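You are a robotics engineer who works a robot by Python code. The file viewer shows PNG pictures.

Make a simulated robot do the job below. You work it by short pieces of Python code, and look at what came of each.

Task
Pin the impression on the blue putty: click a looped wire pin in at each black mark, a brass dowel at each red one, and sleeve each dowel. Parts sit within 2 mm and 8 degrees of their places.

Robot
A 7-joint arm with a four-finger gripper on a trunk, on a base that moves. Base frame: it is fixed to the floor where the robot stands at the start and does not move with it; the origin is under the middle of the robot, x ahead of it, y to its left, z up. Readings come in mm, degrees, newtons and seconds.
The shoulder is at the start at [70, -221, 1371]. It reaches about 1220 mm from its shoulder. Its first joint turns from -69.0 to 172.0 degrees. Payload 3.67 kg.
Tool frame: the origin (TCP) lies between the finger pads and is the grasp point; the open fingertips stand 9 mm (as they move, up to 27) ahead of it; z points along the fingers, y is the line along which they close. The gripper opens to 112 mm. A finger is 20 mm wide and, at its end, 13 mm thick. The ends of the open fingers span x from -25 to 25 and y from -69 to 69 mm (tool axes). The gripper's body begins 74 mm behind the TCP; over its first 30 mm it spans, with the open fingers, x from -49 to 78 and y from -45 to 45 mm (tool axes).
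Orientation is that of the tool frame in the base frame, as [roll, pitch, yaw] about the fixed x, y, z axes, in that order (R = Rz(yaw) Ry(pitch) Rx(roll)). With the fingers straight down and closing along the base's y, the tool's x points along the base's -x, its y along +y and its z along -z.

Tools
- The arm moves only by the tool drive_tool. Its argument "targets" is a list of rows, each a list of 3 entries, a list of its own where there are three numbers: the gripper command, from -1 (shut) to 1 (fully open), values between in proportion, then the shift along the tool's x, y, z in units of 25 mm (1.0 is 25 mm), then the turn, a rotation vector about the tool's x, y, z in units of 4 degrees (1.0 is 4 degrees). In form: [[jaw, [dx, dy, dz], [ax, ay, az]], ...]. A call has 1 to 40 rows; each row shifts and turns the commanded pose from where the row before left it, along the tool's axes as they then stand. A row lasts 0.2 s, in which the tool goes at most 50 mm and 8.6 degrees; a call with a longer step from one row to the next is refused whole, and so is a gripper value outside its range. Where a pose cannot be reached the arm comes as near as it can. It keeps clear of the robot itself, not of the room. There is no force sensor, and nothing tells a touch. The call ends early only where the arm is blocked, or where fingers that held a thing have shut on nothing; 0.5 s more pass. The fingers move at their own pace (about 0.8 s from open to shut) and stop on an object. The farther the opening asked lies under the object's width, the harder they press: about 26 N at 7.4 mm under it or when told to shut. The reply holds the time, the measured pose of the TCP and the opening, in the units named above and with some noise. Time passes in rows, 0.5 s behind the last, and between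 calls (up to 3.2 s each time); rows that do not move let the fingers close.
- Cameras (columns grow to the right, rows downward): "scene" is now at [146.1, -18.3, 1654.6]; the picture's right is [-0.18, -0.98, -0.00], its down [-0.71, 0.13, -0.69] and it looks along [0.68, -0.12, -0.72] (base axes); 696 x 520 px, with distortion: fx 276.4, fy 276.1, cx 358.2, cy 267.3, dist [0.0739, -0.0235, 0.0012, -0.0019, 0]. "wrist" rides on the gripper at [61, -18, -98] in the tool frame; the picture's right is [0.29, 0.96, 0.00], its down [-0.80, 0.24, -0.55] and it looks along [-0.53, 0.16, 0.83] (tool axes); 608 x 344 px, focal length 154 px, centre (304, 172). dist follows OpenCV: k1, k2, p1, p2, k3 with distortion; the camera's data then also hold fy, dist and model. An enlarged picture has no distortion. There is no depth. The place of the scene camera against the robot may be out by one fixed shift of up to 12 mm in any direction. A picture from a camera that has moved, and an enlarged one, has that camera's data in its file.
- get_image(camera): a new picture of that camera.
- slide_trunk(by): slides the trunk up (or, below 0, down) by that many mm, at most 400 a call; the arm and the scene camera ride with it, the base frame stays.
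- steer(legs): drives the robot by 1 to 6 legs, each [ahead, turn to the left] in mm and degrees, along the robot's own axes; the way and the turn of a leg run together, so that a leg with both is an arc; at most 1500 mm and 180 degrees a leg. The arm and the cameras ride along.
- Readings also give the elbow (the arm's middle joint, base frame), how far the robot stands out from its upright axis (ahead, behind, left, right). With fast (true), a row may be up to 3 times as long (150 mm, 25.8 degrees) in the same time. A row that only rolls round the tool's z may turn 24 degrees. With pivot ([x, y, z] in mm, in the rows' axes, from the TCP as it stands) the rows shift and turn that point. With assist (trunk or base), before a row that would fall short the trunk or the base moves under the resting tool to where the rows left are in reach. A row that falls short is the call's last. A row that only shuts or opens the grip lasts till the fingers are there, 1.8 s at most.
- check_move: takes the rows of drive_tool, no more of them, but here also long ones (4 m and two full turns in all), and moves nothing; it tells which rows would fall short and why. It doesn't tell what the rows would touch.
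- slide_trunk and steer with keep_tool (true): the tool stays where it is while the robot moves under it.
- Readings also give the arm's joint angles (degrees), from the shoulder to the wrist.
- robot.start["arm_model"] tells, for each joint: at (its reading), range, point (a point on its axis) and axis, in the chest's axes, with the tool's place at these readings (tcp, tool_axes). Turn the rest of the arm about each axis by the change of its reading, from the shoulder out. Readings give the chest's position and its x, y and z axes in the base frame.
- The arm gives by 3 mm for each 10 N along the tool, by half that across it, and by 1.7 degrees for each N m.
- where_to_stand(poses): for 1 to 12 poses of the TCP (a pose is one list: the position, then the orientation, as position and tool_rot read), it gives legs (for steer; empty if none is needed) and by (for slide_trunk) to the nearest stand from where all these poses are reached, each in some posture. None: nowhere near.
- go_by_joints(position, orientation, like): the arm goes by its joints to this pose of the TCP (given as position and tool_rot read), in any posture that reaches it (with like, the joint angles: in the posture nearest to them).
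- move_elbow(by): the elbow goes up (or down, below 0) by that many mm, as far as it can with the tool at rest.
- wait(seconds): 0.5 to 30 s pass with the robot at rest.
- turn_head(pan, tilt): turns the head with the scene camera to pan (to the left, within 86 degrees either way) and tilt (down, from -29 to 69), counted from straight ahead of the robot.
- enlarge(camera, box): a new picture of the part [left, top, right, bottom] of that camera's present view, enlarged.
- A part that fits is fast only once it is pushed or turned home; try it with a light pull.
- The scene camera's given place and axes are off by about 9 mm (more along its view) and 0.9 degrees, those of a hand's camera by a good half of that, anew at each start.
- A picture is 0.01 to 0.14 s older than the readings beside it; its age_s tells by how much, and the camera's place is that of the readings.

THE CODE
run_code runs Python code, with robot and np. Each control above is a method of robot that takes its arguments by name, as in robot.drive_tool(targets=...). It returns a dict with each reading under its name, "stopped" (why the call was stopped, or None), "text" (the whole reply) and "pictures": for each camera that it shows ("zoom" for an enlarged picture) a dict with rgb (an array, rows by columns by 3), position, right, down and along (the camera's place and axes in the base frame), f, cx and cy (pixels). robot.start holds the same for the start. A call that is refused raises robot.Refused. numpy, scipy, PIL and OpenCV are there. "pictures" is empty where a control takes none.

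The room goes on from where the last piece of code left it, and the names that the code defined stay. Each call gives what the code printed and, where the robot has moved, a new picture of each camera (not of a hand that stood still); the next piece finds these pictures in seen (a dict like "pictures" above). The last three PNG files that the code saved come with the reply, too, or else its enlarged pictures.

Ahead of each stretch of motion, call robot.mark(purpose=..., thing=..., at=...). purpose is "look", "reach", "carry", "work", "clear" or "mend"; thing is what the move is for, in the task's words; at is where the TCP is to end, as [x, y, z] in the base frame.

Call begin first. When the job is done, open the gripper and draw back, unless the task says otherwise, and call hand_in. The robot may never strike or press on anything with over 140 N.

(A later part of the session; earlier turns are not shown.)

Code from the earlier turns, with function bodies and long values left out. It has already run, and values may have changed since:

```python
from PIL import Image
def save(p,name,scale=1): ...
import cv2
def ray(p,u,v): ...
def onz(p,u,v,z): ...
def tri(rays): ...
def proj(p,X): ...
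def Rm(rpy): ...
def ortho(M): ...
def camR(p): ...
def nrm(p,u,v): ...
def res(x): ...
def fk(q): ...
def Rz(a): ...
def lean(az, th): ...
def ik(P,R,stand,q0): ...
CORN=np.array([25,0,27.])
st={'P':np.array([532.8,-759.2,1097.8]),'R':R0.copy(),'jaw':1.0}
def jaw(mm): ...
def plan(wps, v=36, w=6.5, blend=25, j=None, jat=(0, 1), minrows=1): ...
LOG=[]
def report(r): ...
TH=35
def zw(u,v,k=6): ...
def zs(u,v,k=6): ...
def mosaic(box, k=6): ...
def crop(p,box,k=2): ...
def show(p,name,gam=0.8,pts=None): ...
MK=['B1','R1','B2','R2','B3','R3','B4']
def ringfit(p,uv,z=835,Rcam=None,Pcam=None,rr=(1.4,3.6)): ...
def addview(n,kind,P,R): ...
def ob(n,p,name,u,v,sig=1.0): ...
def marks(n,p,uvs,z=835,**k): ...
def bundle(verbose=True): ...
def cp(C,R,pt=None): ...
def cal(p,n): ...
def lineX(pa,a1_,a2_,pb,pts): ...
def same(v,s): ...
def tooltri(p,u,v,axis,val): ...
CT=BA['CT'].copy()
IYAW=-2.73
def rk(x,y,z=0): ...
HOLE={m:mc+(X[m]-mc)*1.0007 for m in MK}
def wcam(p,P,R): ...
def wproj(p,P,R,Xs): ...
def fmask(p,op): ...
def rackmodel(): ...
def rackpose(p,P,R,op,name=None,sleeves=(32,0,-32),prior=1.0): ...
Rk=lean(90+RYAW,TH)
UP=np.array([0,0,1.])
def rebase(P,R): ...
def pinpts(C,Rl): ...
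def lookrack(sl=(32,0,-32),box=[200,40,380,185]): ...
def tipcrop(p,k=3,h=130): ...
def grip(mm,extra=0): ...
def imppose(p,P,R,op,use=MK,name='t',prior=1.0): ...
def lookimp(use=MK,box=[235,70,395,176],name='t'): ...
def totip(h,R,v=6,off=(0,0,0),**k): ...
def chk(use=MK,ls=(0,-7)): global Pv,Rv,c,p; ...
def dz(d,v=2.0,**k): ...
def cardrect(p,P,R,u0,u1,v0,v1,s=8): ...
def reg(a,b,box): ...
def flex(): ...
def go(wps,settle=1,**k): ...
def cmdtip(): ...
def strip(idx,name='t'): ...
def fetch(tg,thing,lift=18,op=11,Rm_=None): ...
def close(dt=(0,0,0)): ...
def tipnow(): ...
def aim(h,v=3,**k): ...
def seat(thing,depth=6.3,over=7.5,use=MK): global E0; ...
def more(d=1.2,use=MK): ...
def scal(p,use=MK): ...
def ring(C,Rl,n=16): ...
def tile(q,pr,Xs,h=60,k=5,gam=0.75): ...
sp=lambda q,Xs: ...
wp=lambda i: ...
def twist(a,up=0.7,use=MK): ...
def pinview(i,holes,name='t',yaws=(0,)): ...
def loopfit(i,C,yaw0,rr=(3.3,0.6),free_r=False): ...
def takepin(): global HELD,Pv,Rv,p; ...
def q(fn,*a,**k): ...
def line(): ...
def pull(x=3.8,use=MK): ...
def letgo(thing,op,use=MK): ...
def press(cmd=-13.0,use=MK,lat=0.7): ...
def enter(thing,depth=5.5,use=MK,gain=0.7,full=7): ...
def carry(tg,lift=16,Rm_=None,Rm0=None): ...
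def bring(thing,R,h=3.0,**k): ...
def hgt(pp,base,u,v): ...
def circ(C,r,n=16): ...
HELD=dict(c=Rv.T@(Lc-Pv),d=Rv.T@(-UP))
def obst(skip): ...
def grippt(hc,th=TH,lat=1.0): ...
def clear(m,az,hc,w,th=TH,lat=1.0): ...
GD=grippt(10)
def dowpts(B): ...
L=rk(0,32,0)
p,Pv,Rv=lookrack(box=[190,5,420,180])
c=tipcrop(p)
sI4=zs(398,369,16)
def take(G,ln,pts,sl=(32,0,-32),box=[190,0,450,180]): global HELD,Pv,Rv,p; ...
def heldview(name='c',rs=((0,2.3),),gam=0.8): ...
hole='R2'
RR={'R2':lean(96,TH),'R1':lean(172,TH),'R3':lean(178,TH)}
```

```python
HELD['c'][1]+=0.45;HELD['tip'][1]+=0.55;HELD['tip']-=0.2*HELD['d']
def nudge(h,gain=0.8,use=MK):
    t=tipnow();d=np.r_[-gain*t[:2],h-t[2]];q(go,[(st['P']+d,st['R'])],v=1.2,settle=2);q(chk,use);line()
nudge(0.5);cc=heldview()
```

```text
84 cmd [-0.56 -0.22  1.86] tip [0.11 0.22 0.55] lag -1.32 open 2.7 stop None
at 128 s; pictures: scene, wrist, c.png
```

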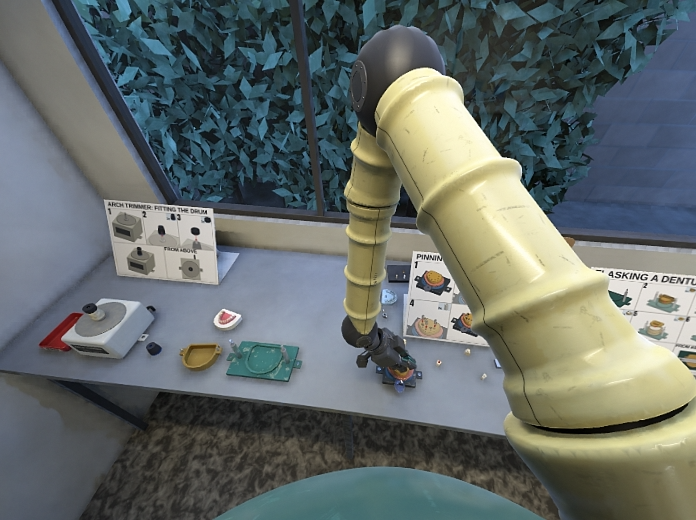

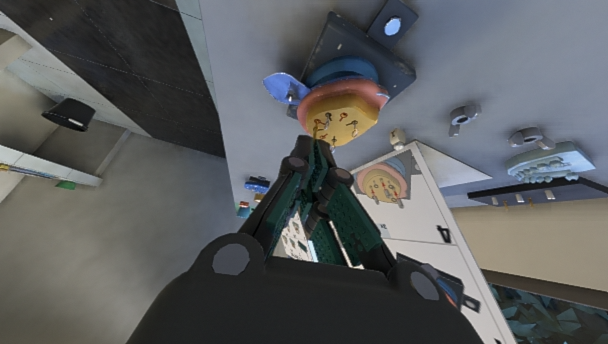

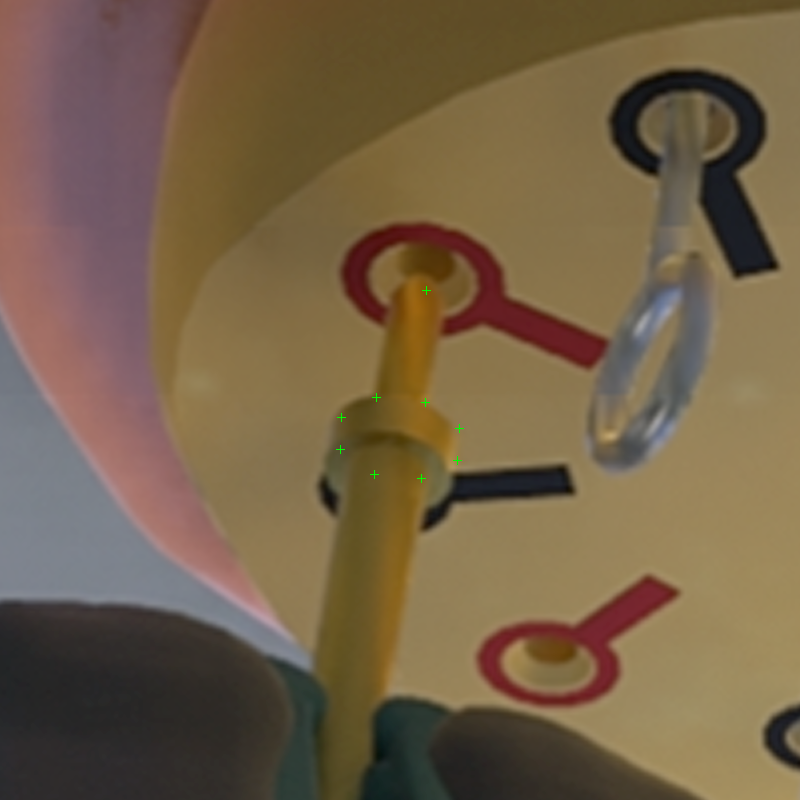

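```python
HELD['c'][1]-=0.2;HELD['tip'][1]-=0.2
def hstrip(n,name='t',k=3):
    ims=[]
    for i in range(len(LOG)-n,len(LOG)):
        p_=LOG[i]['p'];u=wproj(p_,np.zeros(3),np.eye(3),HELD['c'])[0].round();c_=crop(p_,[u[0]-45,u[1]-60,u[0]+40,u[1]+125],k)
        im=np.ascontiguousarray((255*(c_['rgb']/255.)**0.7).astype(np.uint8));cv2.putText(im,str(i),(3,20),0,0.7,(255,255,255),1);ims.append(im)
    Image.fromarray(np.hstack(ims)).save(name+'.png')
if enter('brass dowel',depth=5.0):
    press(-12.5)
hstrip(3,k=4)
```

```text
85 cmd [-0.69 -0.38 -5.  ] tip [ 0.31  0.17 -4.96] lag 0.02 open 2.7 stop None
86 cmd [ -0.81  -1.18 -12.5 ] tip [ 0.1  -1.21 -9.19] lag 3.31 open 2.7 stop None
at 130 s; pictures: scene, wrist, c.png, t.png
```

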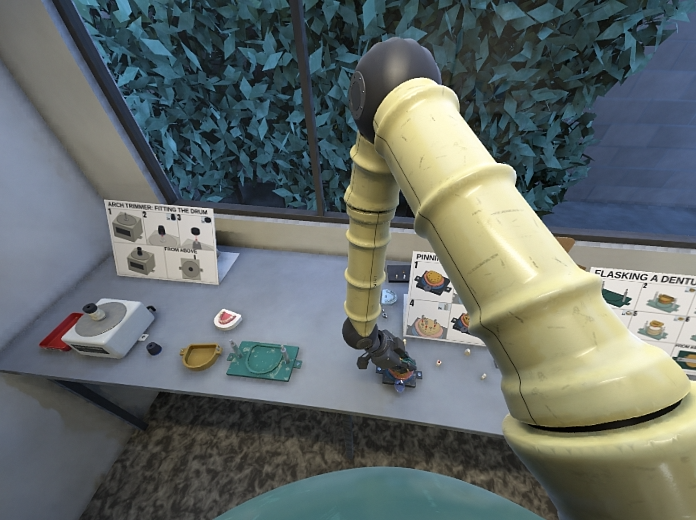

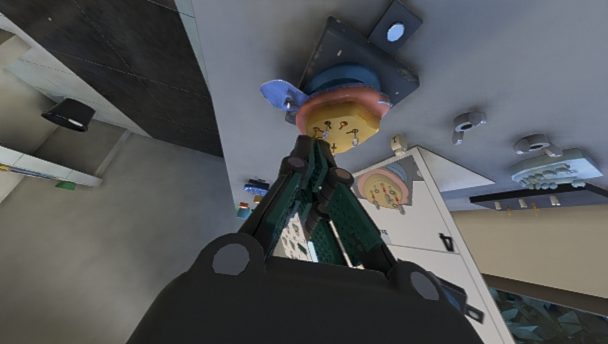

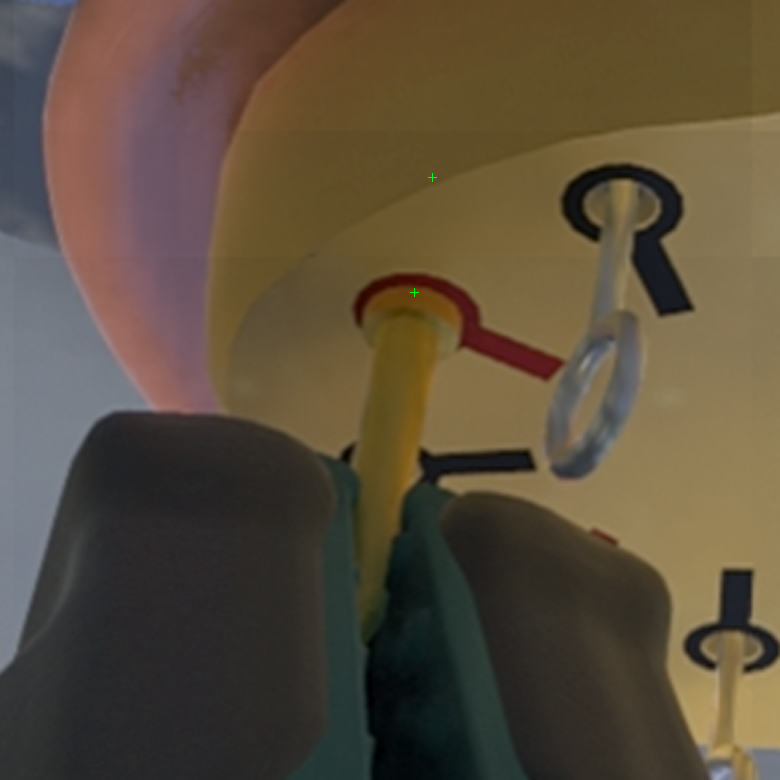

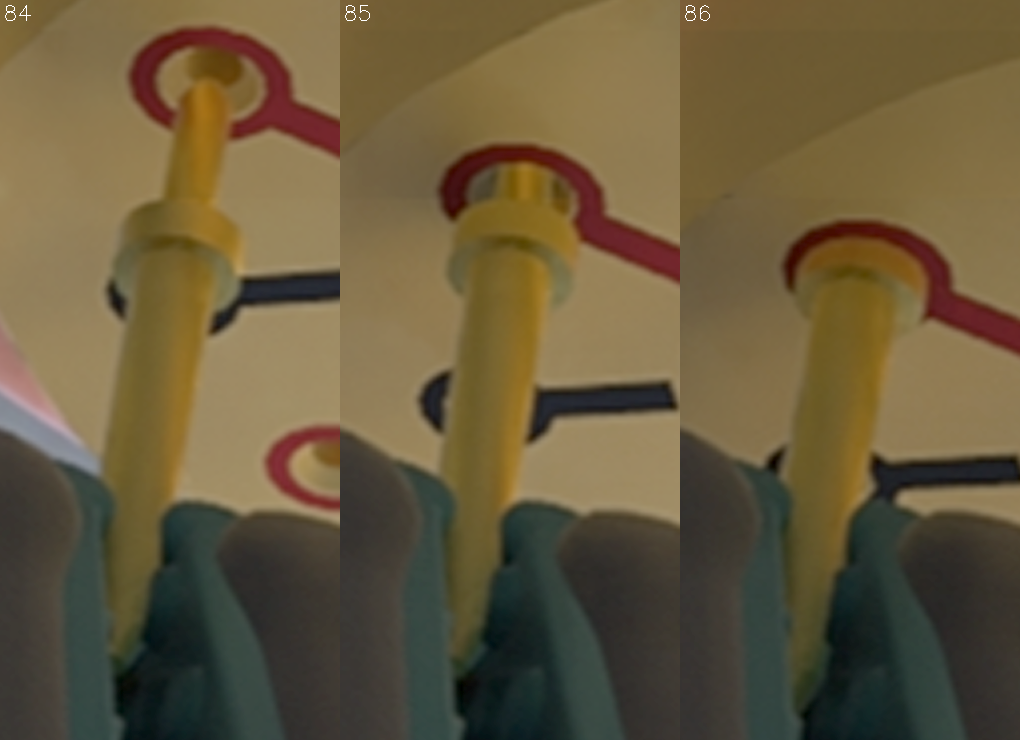

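```python
def pull(x=2.4,use=MK,lat=0.7):
    z0=tipnow()[2];h=st['R'][:,0].copy();h[2]=0;h/=np.linalg.norm(h)
    q(go,[(st['P']+(z0+x-cmdtip()[2])*UP+lat*h,st['R'])],v=3,settle=2);q(chk,use);line();print('  rose',(tipnow()[2]-z0).round(2))
pull(2.4,lat=1.3);letgo('brass dowel',8)
hstrip(4,k=4);Image.fromarray(tile(p,wp(len(LOG)-1),dowpts(HOLE[hole]),70,6)).save('c.png')
```

```text
87 cmd [-0.94  0.12 -6.79] tip [-0.21 -1.29 -8.75] lag -1.96 open 2.7 stop None
  rose 0.44
88 cmd [-0.94  0.12 -6.79] tip [-1.07 -1.69 -7.93] lag -1.13 open 8.1 stop None
  sprang 0.83
at 132 s; pictures: scene, wrist, t.png, c.png
```

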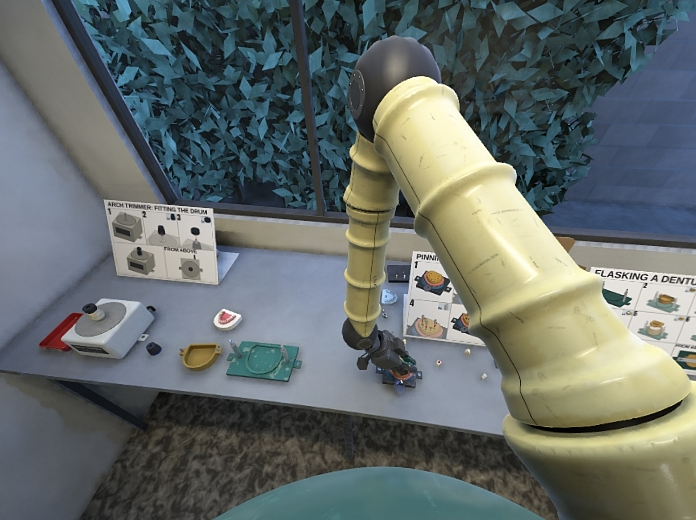

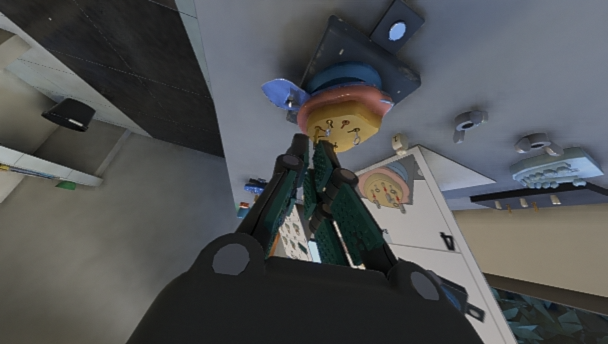

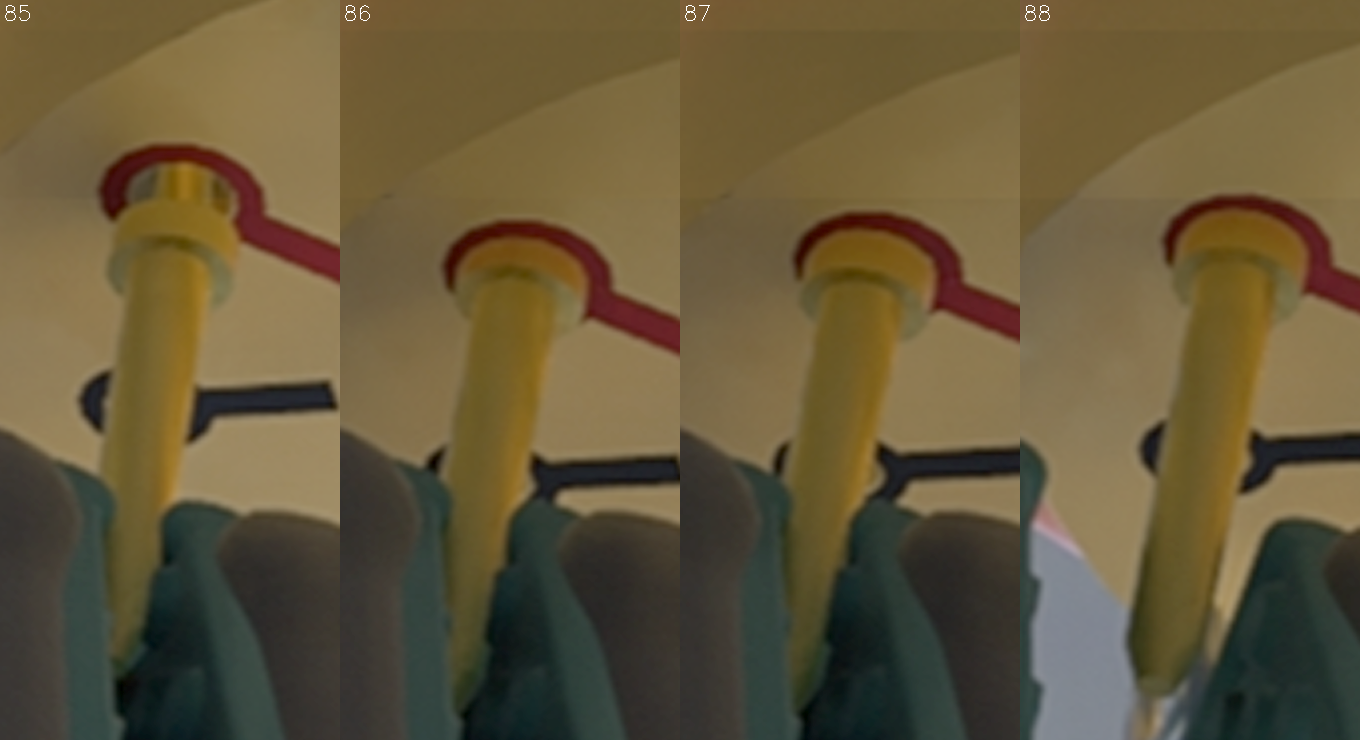

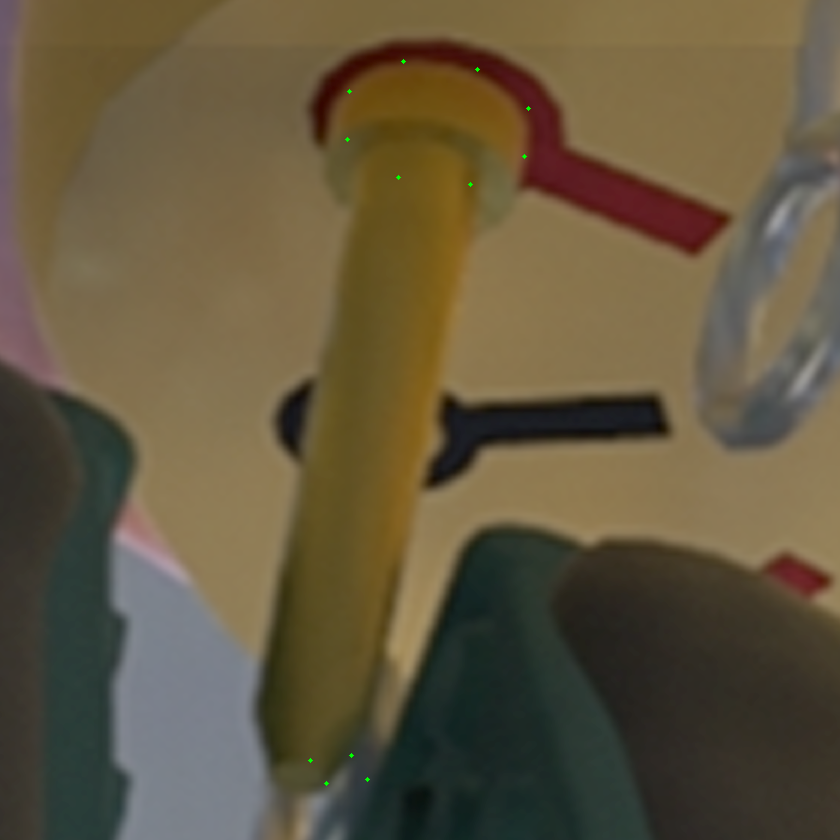

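```python
EOFF=np.array([1.5,-0.6,-0.8])
L=rk(0,0,0);fetch(cp(L,Rk,GD),'brass dowel',lift=20,op=11.5)
p,Pv,Rv=lookrack(box=[190,0,450,180]);print('base in tool',Rv.T@(L-Pv),GD)
c=tipcrop(p);show(c,'t',0.7,pts=wproj(c,Pv,Rv,dowpts(L)))
sI5=zs(398,369,16);qs=scal(sI5);show(qs,'s',pts=sp(qs,[HOLE['R2']+18*UP]+[HOLE[m]+10.3*UP for m in('B1','B2','B3','B4')]))
tg=cp(HOLE['R3']-4*UP,RR['R3'],GD)
rows,_,_,_=plan([cp((1150,-15,885),Rk),cp((1085,15,895),lean(100,TH)),cp((880,15,910),lean(145,TH)),(tg[0]+40*UP,tg[1]),tg],v=42);print(len(rows),robot.check_move(targets=rows)['text'])
```

```text
# 89 t 136.7 stopped None pos [1182.5  -75.6  860.9] err [ 1.1  -1.92  1.22] rot err [ 0.01 -0.16 -0.26] open 11.7 q [93.3, 7.7, 17.0, 52.5, 118.5, 64.3, -44.7] elbow [849.2, -98.4, 1369.4] chest [209.4, 26.5, 1371.5]
rack fit n 164 med 0.08 vs reading [ 0.69  0.11 -0.81] [-0.06 -0.03 -0.17]
vision-command [ 1.79 -1.8   0.41] [-0.05 -0.19 -0.42]
base in tool [31.65 -0.41 36.02] [29.92  0.   35.77]
scene shift [-1.07 -0.17] [0.18 0.1 ]
20 every row is in reach
at 137 s; pictures: scene, wrist, t.png, s.png
```

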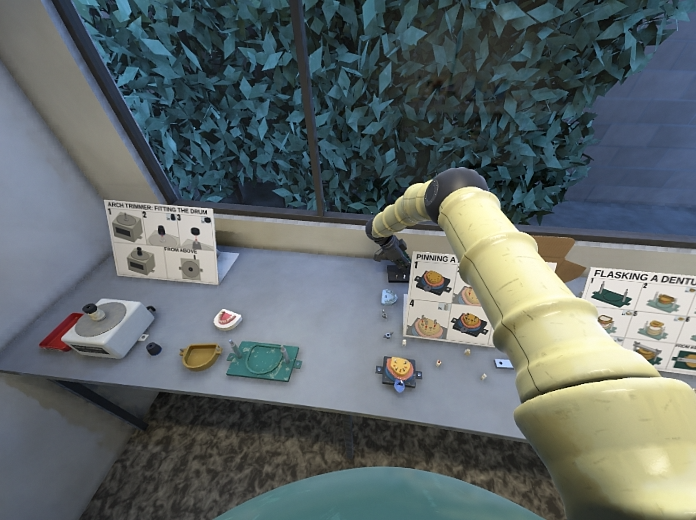

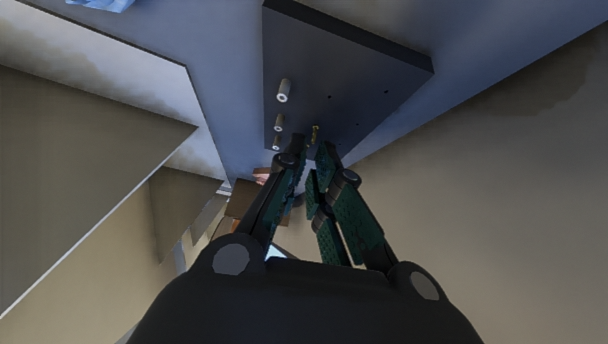

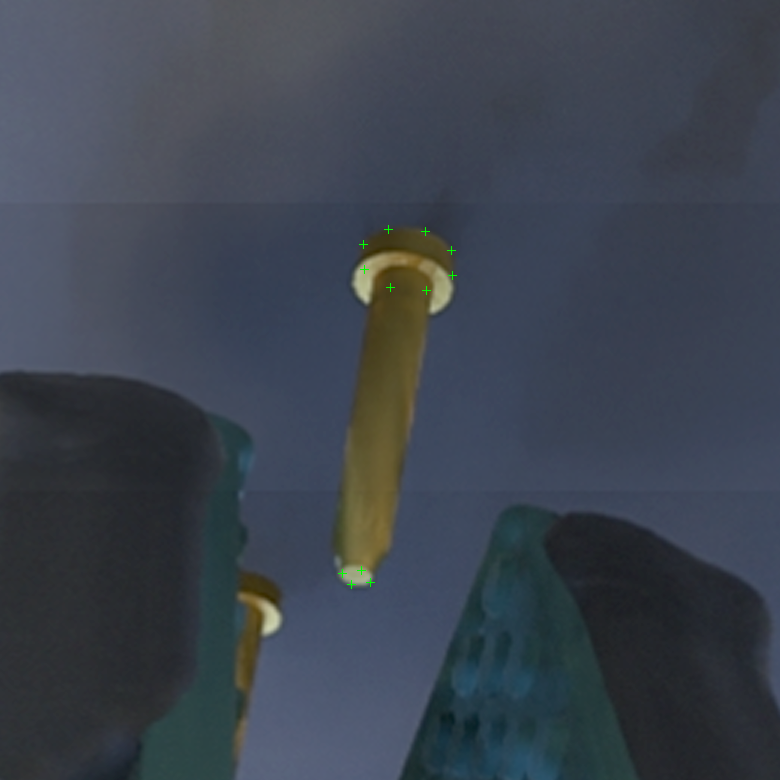

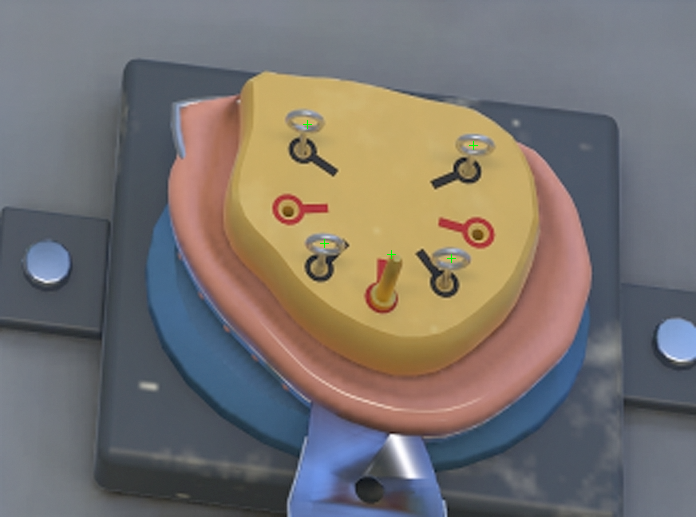

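```python
take(GD,6.8,dowpts);hole='R3'
if 1.5<LOG[-1]['op']<4:
    bring('brass dowel',RR[hole],h=5.5,Rm0=lean(98,TH),Rm_=lean(145,TH));chk();cc=heldview()
```

```text
# 90 t 137.5 stopped None pos [1181.1  -74.3  858.6] err [ 0.12 -1.67 -0.05] rot err [ 0.01 -0.08 -0.31] open 2.8 q [93.2, 7.6, 17.1, 52.4, 118.5, 64.3, -44.6] elbow [848.9, -95.6, 1363.9] chest [209.5, 26.4, 1371.5]
rack fit n 183 med 0.06 vs reading [1.23 0.61 0.07] [-0.04 -0.08 -0.09]
vision-command [ 1.34 -1.06  0.02] [-0.03 -0.16 -0.41]
base in tool [29.31  0.38 35.94] [29.92  0.   35.77]
# 91 t 143.4 stopped None pos [755.2 -61.9 904.9] err [ 0.41 -1.09 -1.62] rot err [ 0.16 -0.11 -0.19] open 2.8 q [111.7, 0.8, 5.7, 138.4, 17.0, 62.1, 3.8] elbow [814.5, -47.4, 1529.8] chest [209.4, 26.5, 1371.9]
imp fit n 409 med 0.09 vs reading [-1.82 -0.98 -0.04] [-0.03 -0.03  0.02] rad [2.67 1.69 3.02 2.03]
vision-command [-1.42 -2.07 -1.66] [ 0.13 -0.14 -0.17]
tip rel hole [-1.29 -1.73  3.83] tilt [0.1  0.13]
at 143 s; pictures: scene, wrist, t.png, c.png
```

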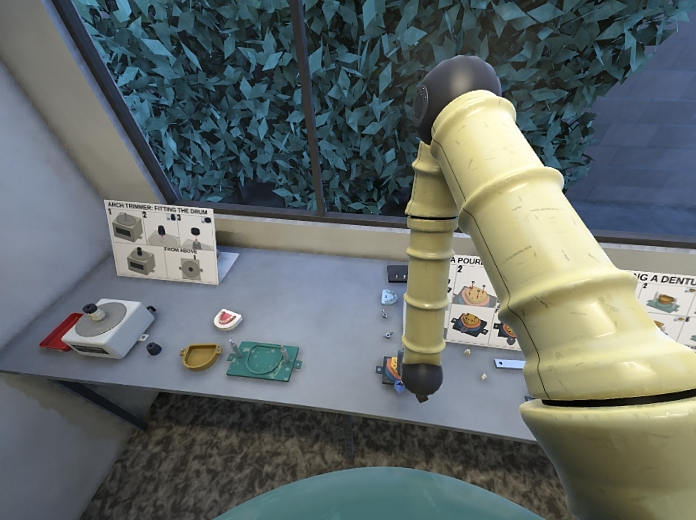

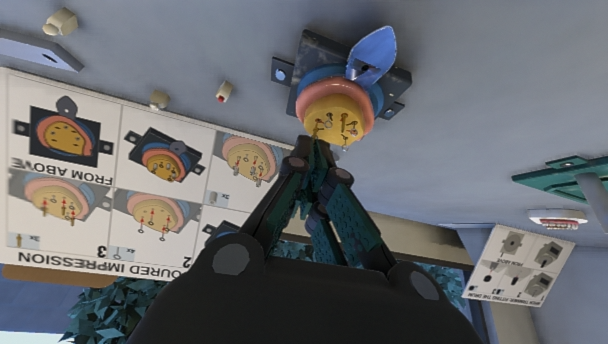

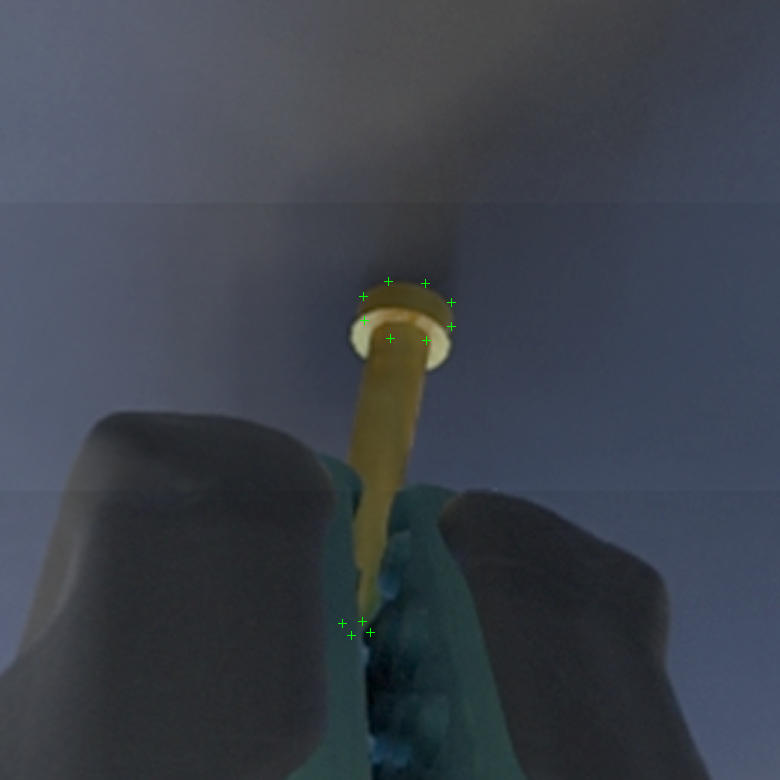

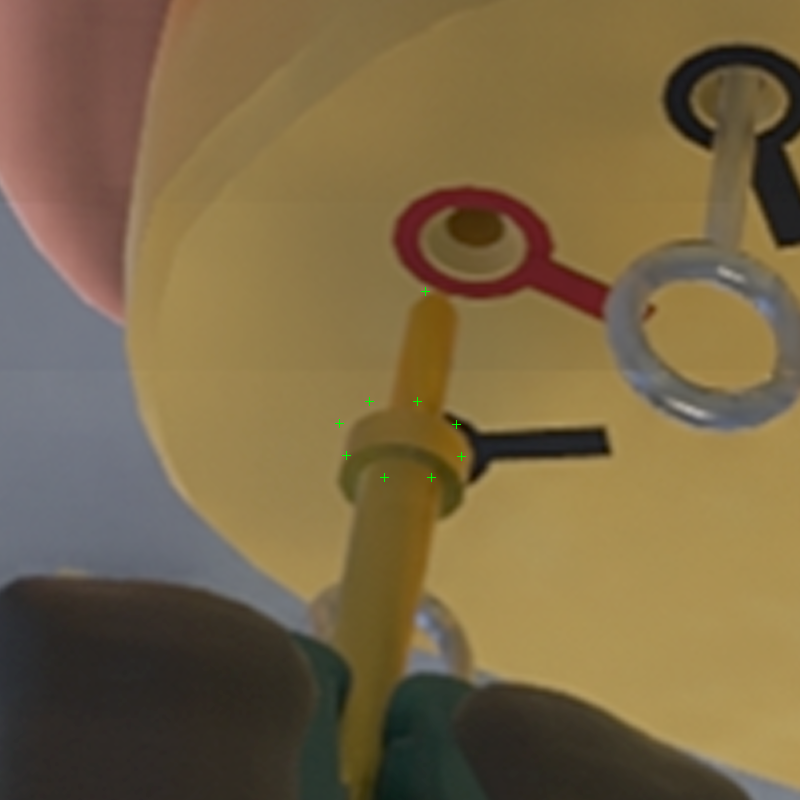

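```python
HELD['c'][1]+=0.36;HELD['tip'][1]+=0.42
nudge(0.8,gain=0.9);cc=heldview()
k4=mosaic([0,85,200,185]);Image.fromarray(cardrect(k4,Pv,Rv,150,420,5,140,4.5)).save('k.png')
```

```text
92 cmd [1.16 1.8  2.47] tip [-0.81 -0.25  1.8 ] lag -0.66 open 2.8 stop None
at 145 s; pictures: scene, wrist, c.png, k.png
```

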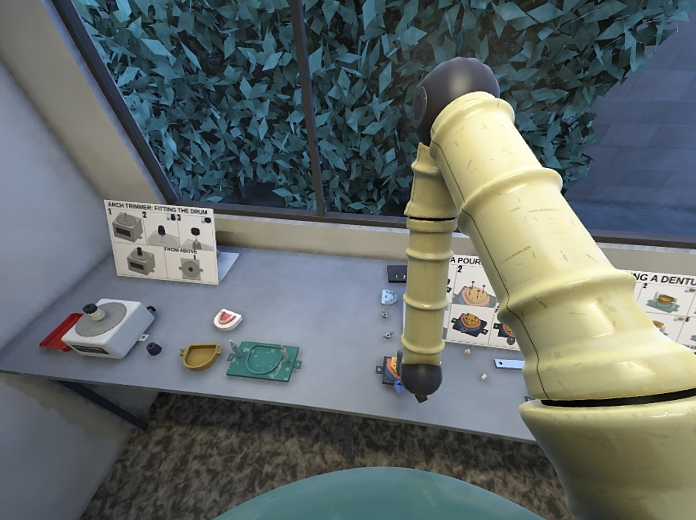

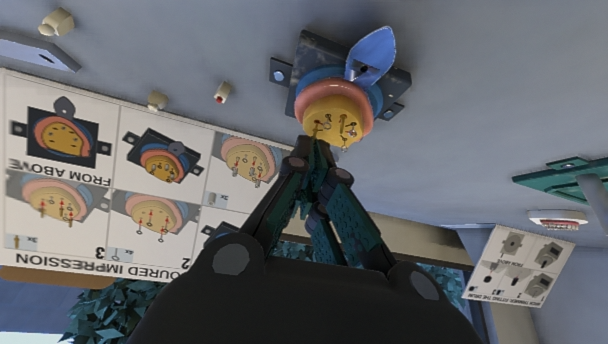

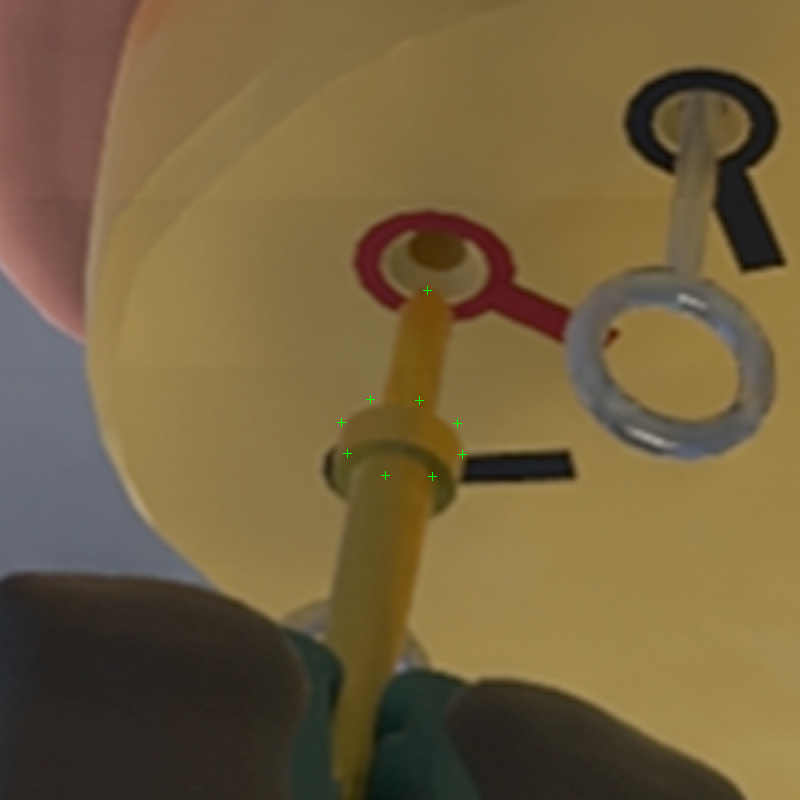

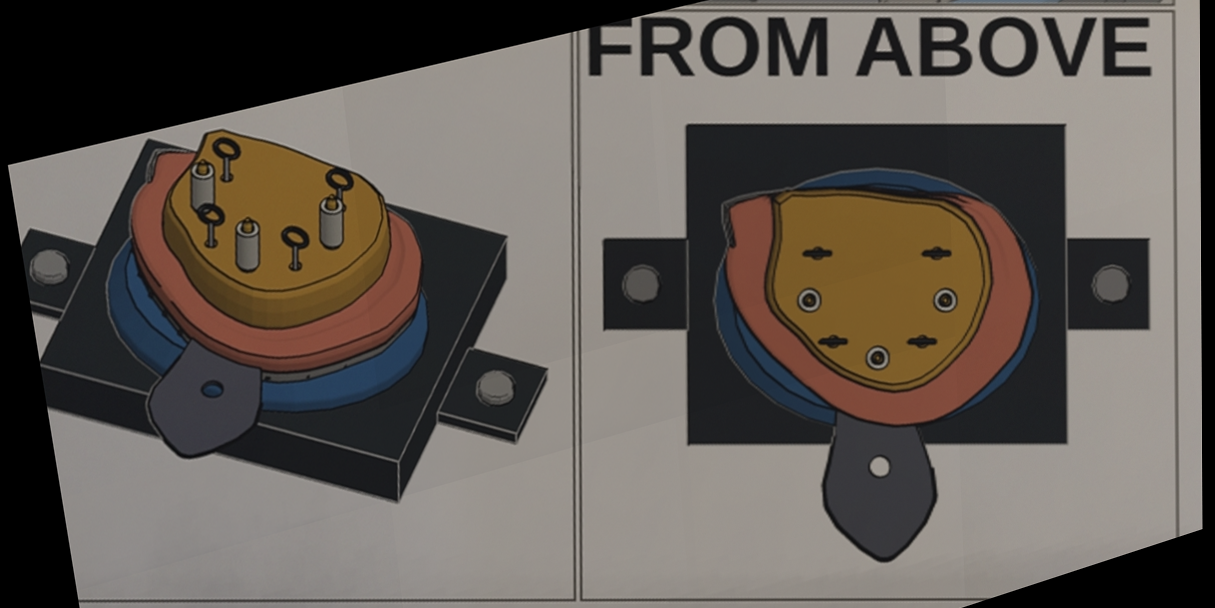

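```python
if enter('brass dowel',depth=5.0,gain=0.8):
    press(-12.0,lat=0.3)
hstrip(3,k=4)
```

```text
93 cmd [ 1.81  2.   -5.  ] tip [-0.5   0.21 -3.42] lag 1.59 open 2.8 stop None
94 cmd [  2.41   1.87 -12.  ] tip [-0.32 -0.02 -8.06] lag 3.95 open 2.8 stop None
at 148 s; pictures: scene, wrist, c.png, t.png
```

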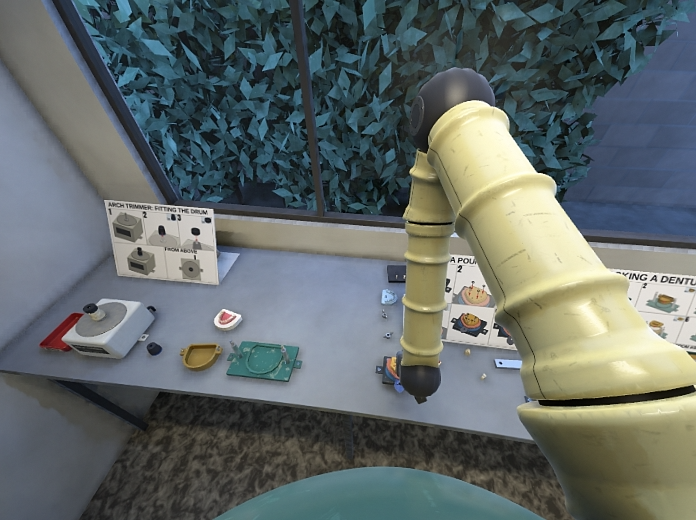

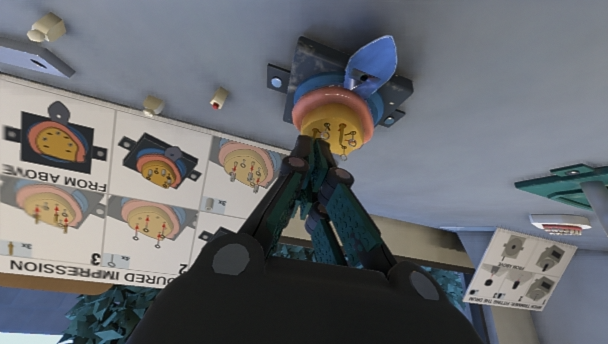

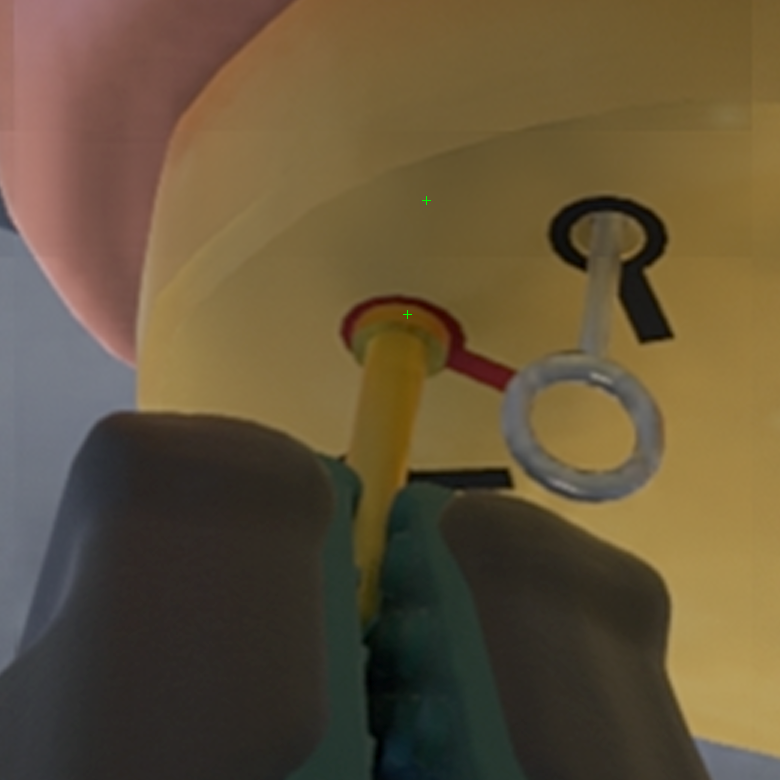

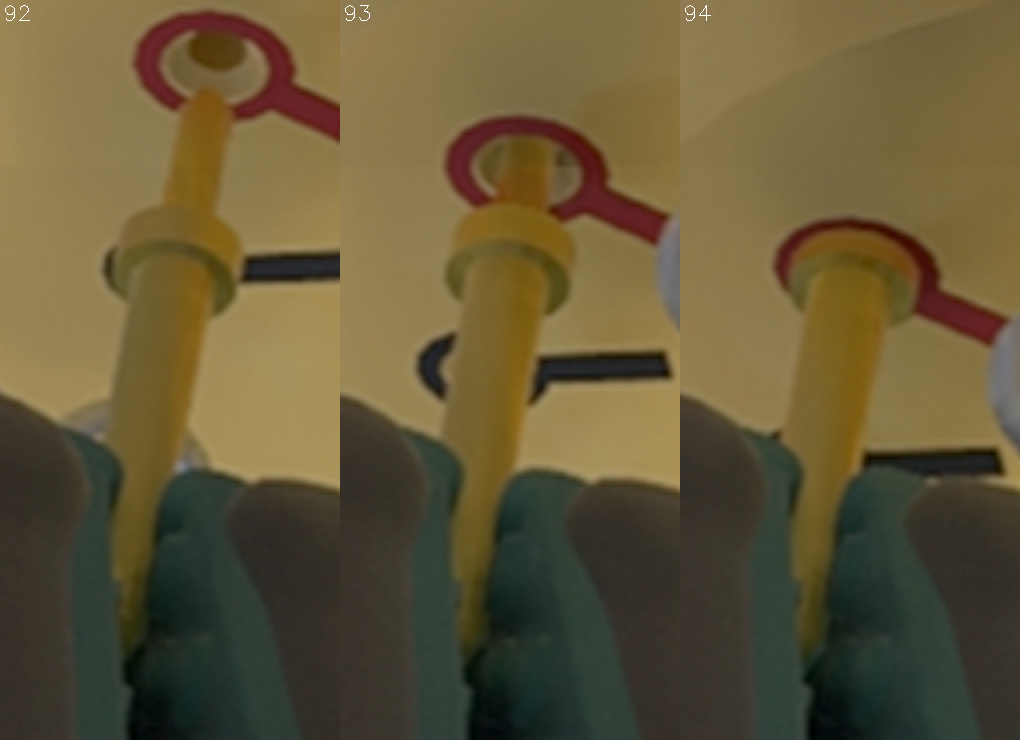

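```python
pull(2.1,lat=0.3);letgo('brass dowel',8)
hstrip(3,k=4);Image.fromarray(np.hstack([tile(p,wp(len(LOG)-1),dowpts(HOLE[h]),70,5) for h in(hole,'R2')])).save('c.png')
```

```text
95 cmd [ 2.11  1.88 -5.96] tip [-0.22  0.23 -7.98] lag -2.02 open 2.8 stop None
  rose 0.08
96 cmd [ 2.11  1.88 -5.96] tip [ 0.63 -0.92 -6.79] lag -0.83 open 7.9 stop None
  sprang 1.19
at 150 s; pictures: scene, wrist, t.png, c.png
```

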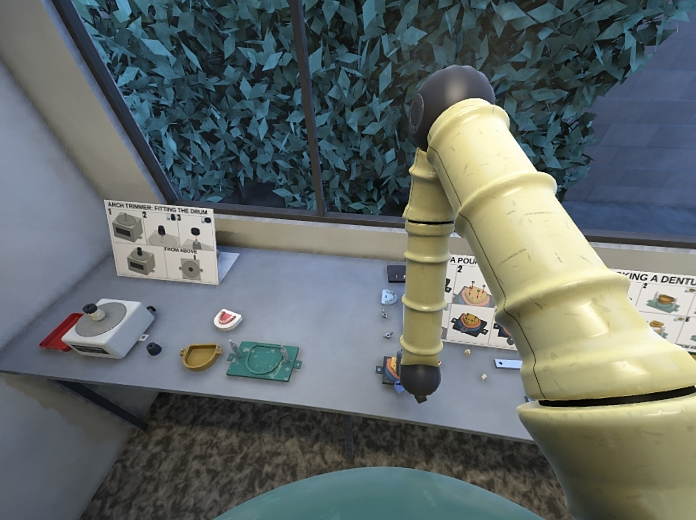

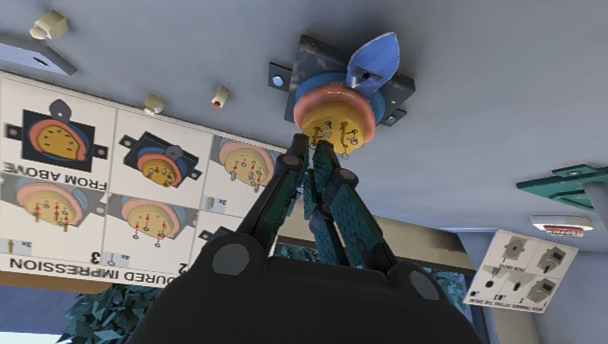

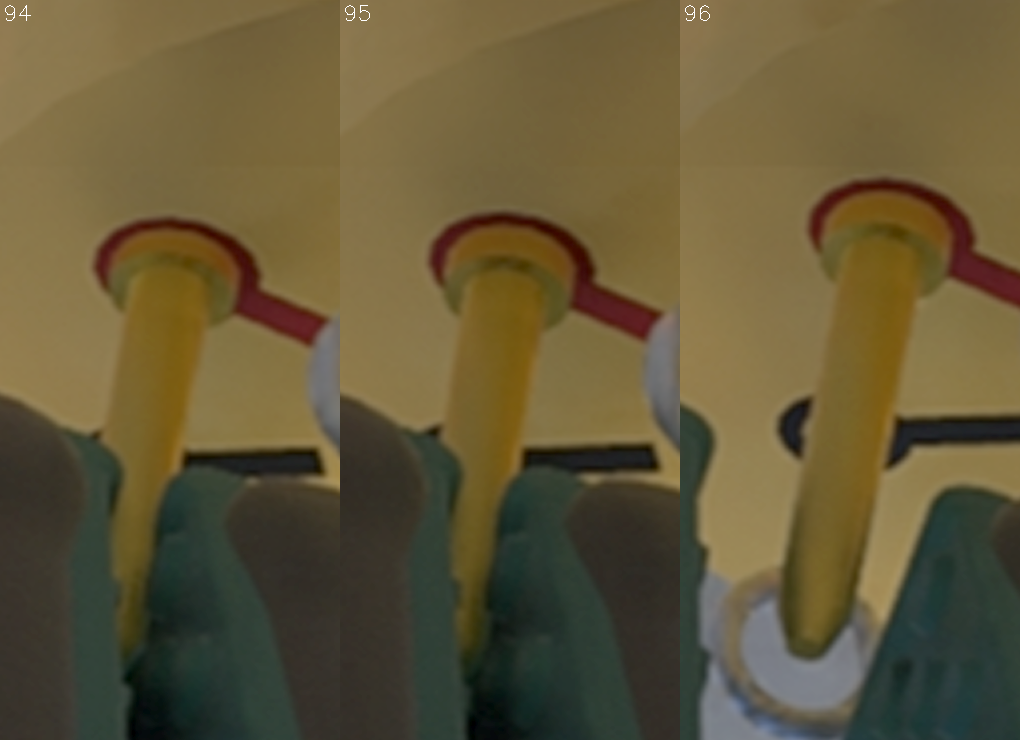

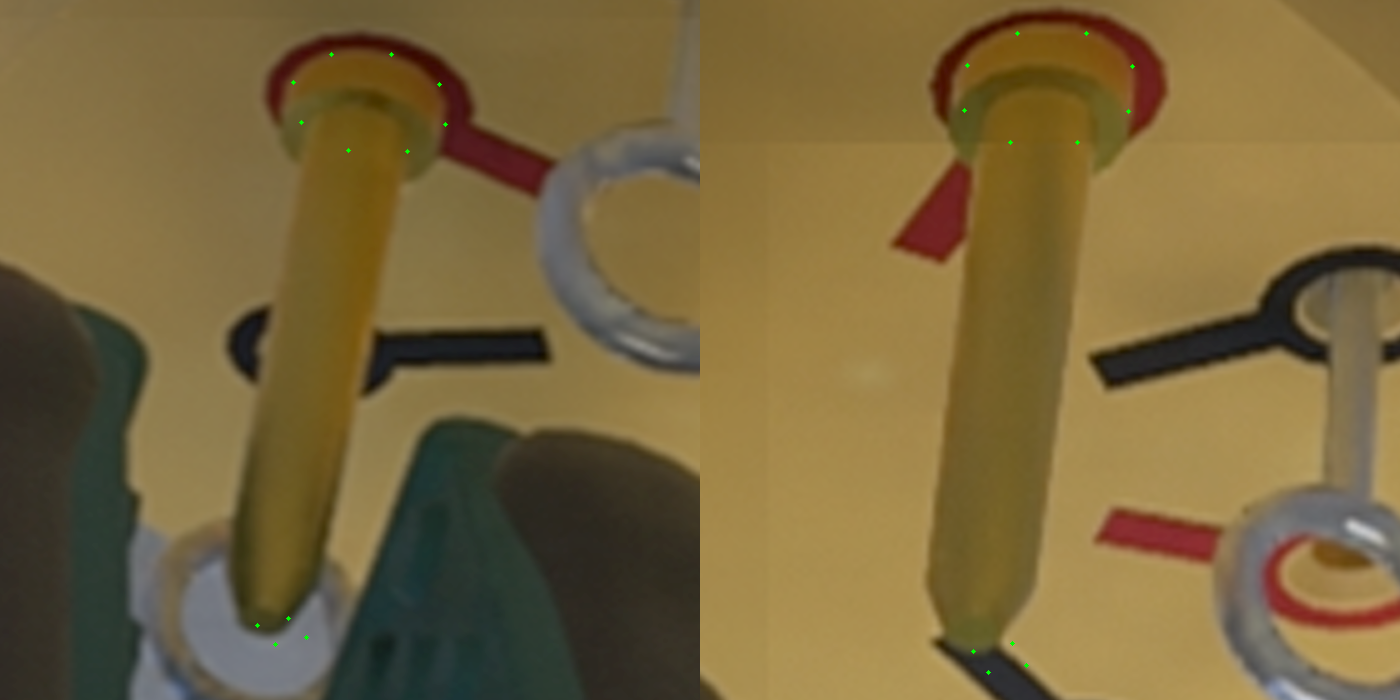

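```python
EOFF=np.array([1.6,-1.0,-0.3])
L=rk(0,-32,0);fetch(cp(L,Rk,GD),'brass dowel',lift=20,op=11.5,Rm_=lean(145,TH))
p,Pv,Rv=lookrack(box=[190,0,480,180]);print('base in tool',Rv.T@(L-Pv),GD)
c=tipcrop(p);show(c,'t',0.7,pts=wproj(c,Pv,Rv,dowpts(L)))
def sceneI():
    s_=zs(398,369,16);qs=scal(s_);show(qs,'s',pts=sp(qs,[HOLE[m]+(17.7 if m[0]=='R' else 10.3)*UP for m in MK]));return qs
sI6=sceneI()
```

```text
# 97 t 155.3 stopped None pos [1183.8 -107.8  859.1] err [ 0.34 -2.59 -0.08] rot err [ 0.01 -0.16 -0.16] open 12.1 q [94.2, 9.0, 14.6, 54.3, 119.3, 61.8, -45.5] elbow [851.8, -110.3, 1373.7] chest [209.0, 25.8, 1370.9]
rack fit n 128 med 0.12 vs reading [ 0.78  1.   -0.59] [-0.06 -0.05 -0.09]
vision-command [ 1.12 -1.59 -0.66] [-0.04 -0.22 -0.25]
base in tool [30.2   0.33 35.12] [29.92  0.   35.77]
scene shift [-0.74 -1.33] [0.13 0.11]
at 155 s; pictures: scene, wrist, t.png, s.png
```

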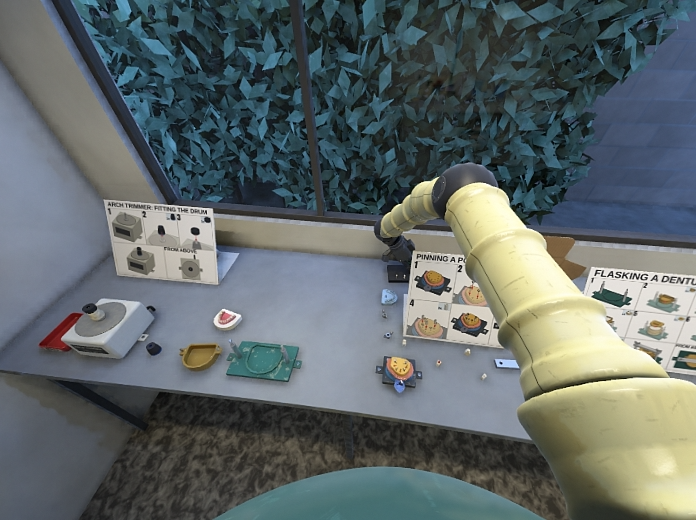

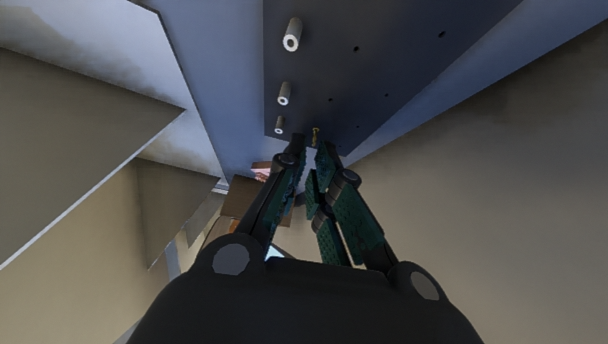

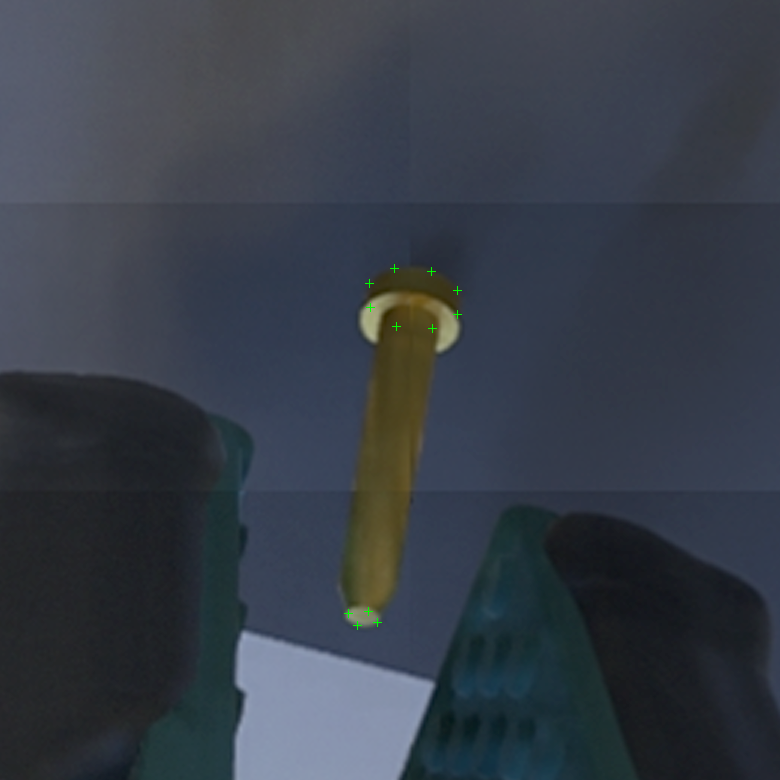

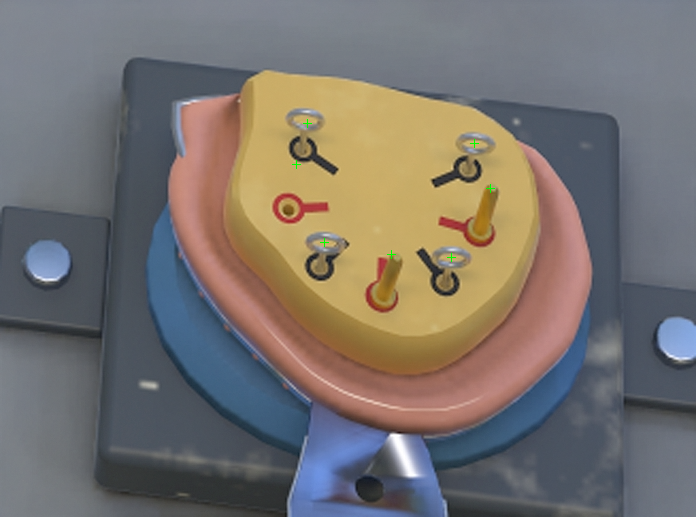

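```python
def take(G,ln,pts,sl=(32,0,-32),box=[190,0,480,180]):
    global p,Pv,Rv,HELD
    e=Rv.T@(L-Pv)-G;close((0,0.75*e[1],0) if np.abs(e[[0,2]]).max()<0.9 else 0.75*e)
    p,Pv,Rv=lookrack(sl=sl,box=box);HELD=dict(c=Rv.T@(L-Pv),d=Rv.T@(-UP));print('base in tool',HELD['c'],G);HELD['c'][1]*=0.7;HELD['d'][1]=HELD['c'][1]/25;HELD['tip']=HELD['c']+ln*HELD['d']
    c=tipcrop(p);show(c,'t',0.7,pts=wproj(c,Pv,Rv,pts(L)))
def bring(thing,R,h=3.0,off=(0,0.2,0),**k):
    tg=cp(HOLE[hole]+h*UP+off,R,HELD['tip'])
    robot.mark(purpose='carry',thing=thing,at=tg[0].tolist());carry(tg,**k)
take(GD,6.7,dowpts);hole='R1'
if 1.5<LOG[-1]['op']<4:
    bring('brass dowel',RR[hole],h=4.0,off=(1.7,2.0,0),Rm0=lean(98,TH),Rm_=lean(142,TH));chk();cc=heldview()
```

```text
# 98 t 156.1 stopped None pos [1184.  -108.   858.8] err [ 0.54 -2.79 -0.38] rot err [ 0.01 -0.16 -0.16] open 2.9 q [94.1, 9.0, 14.6, 54.1, 119.3, 61.8, -45.6] elbow [850.7, -113.8, 1372.0] chest [208.8, 25.8, 1370.9]
rack fit n 130 med 0.1 vs reading [ 0.81  0.97 -0.58] [-0.04 -0.05 -0.09]
vision-command [ 1.35 -1.82 -0.96] [-0.02 -0.21 -0.25]
base in tool [30.22  0.12 34.74] [29.92  0.   35.77]
# 99 t 161.8 stopped None pos [759.5 -25.6 905.1] err [-0.09 -1.83  0.63] rot err [-0.  -0.  -0.2] open 2.9 q [113.0, -5.7, 8.8, 135.7, 26.8, 57.6, 8.2] elbow [790.3, 8.6, 1540.8] chest [209.9, 26.8, 1371.3]
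imp fit n 388 med 0.11 vs reading [-0.75 -1.47 -1.01] [0.09 0.08 0.17] rad [2.68 1.69 3.03 2.04]
vision-command [-0.83 -3.3  -0.37] [ 0.09  0.08 -0.03]
tip rel hole [ 0.79 -1.22  3.63] tilt [-0.1   0.28]
at 162 s; pictures: scene, wrist, t.png, c.png
```

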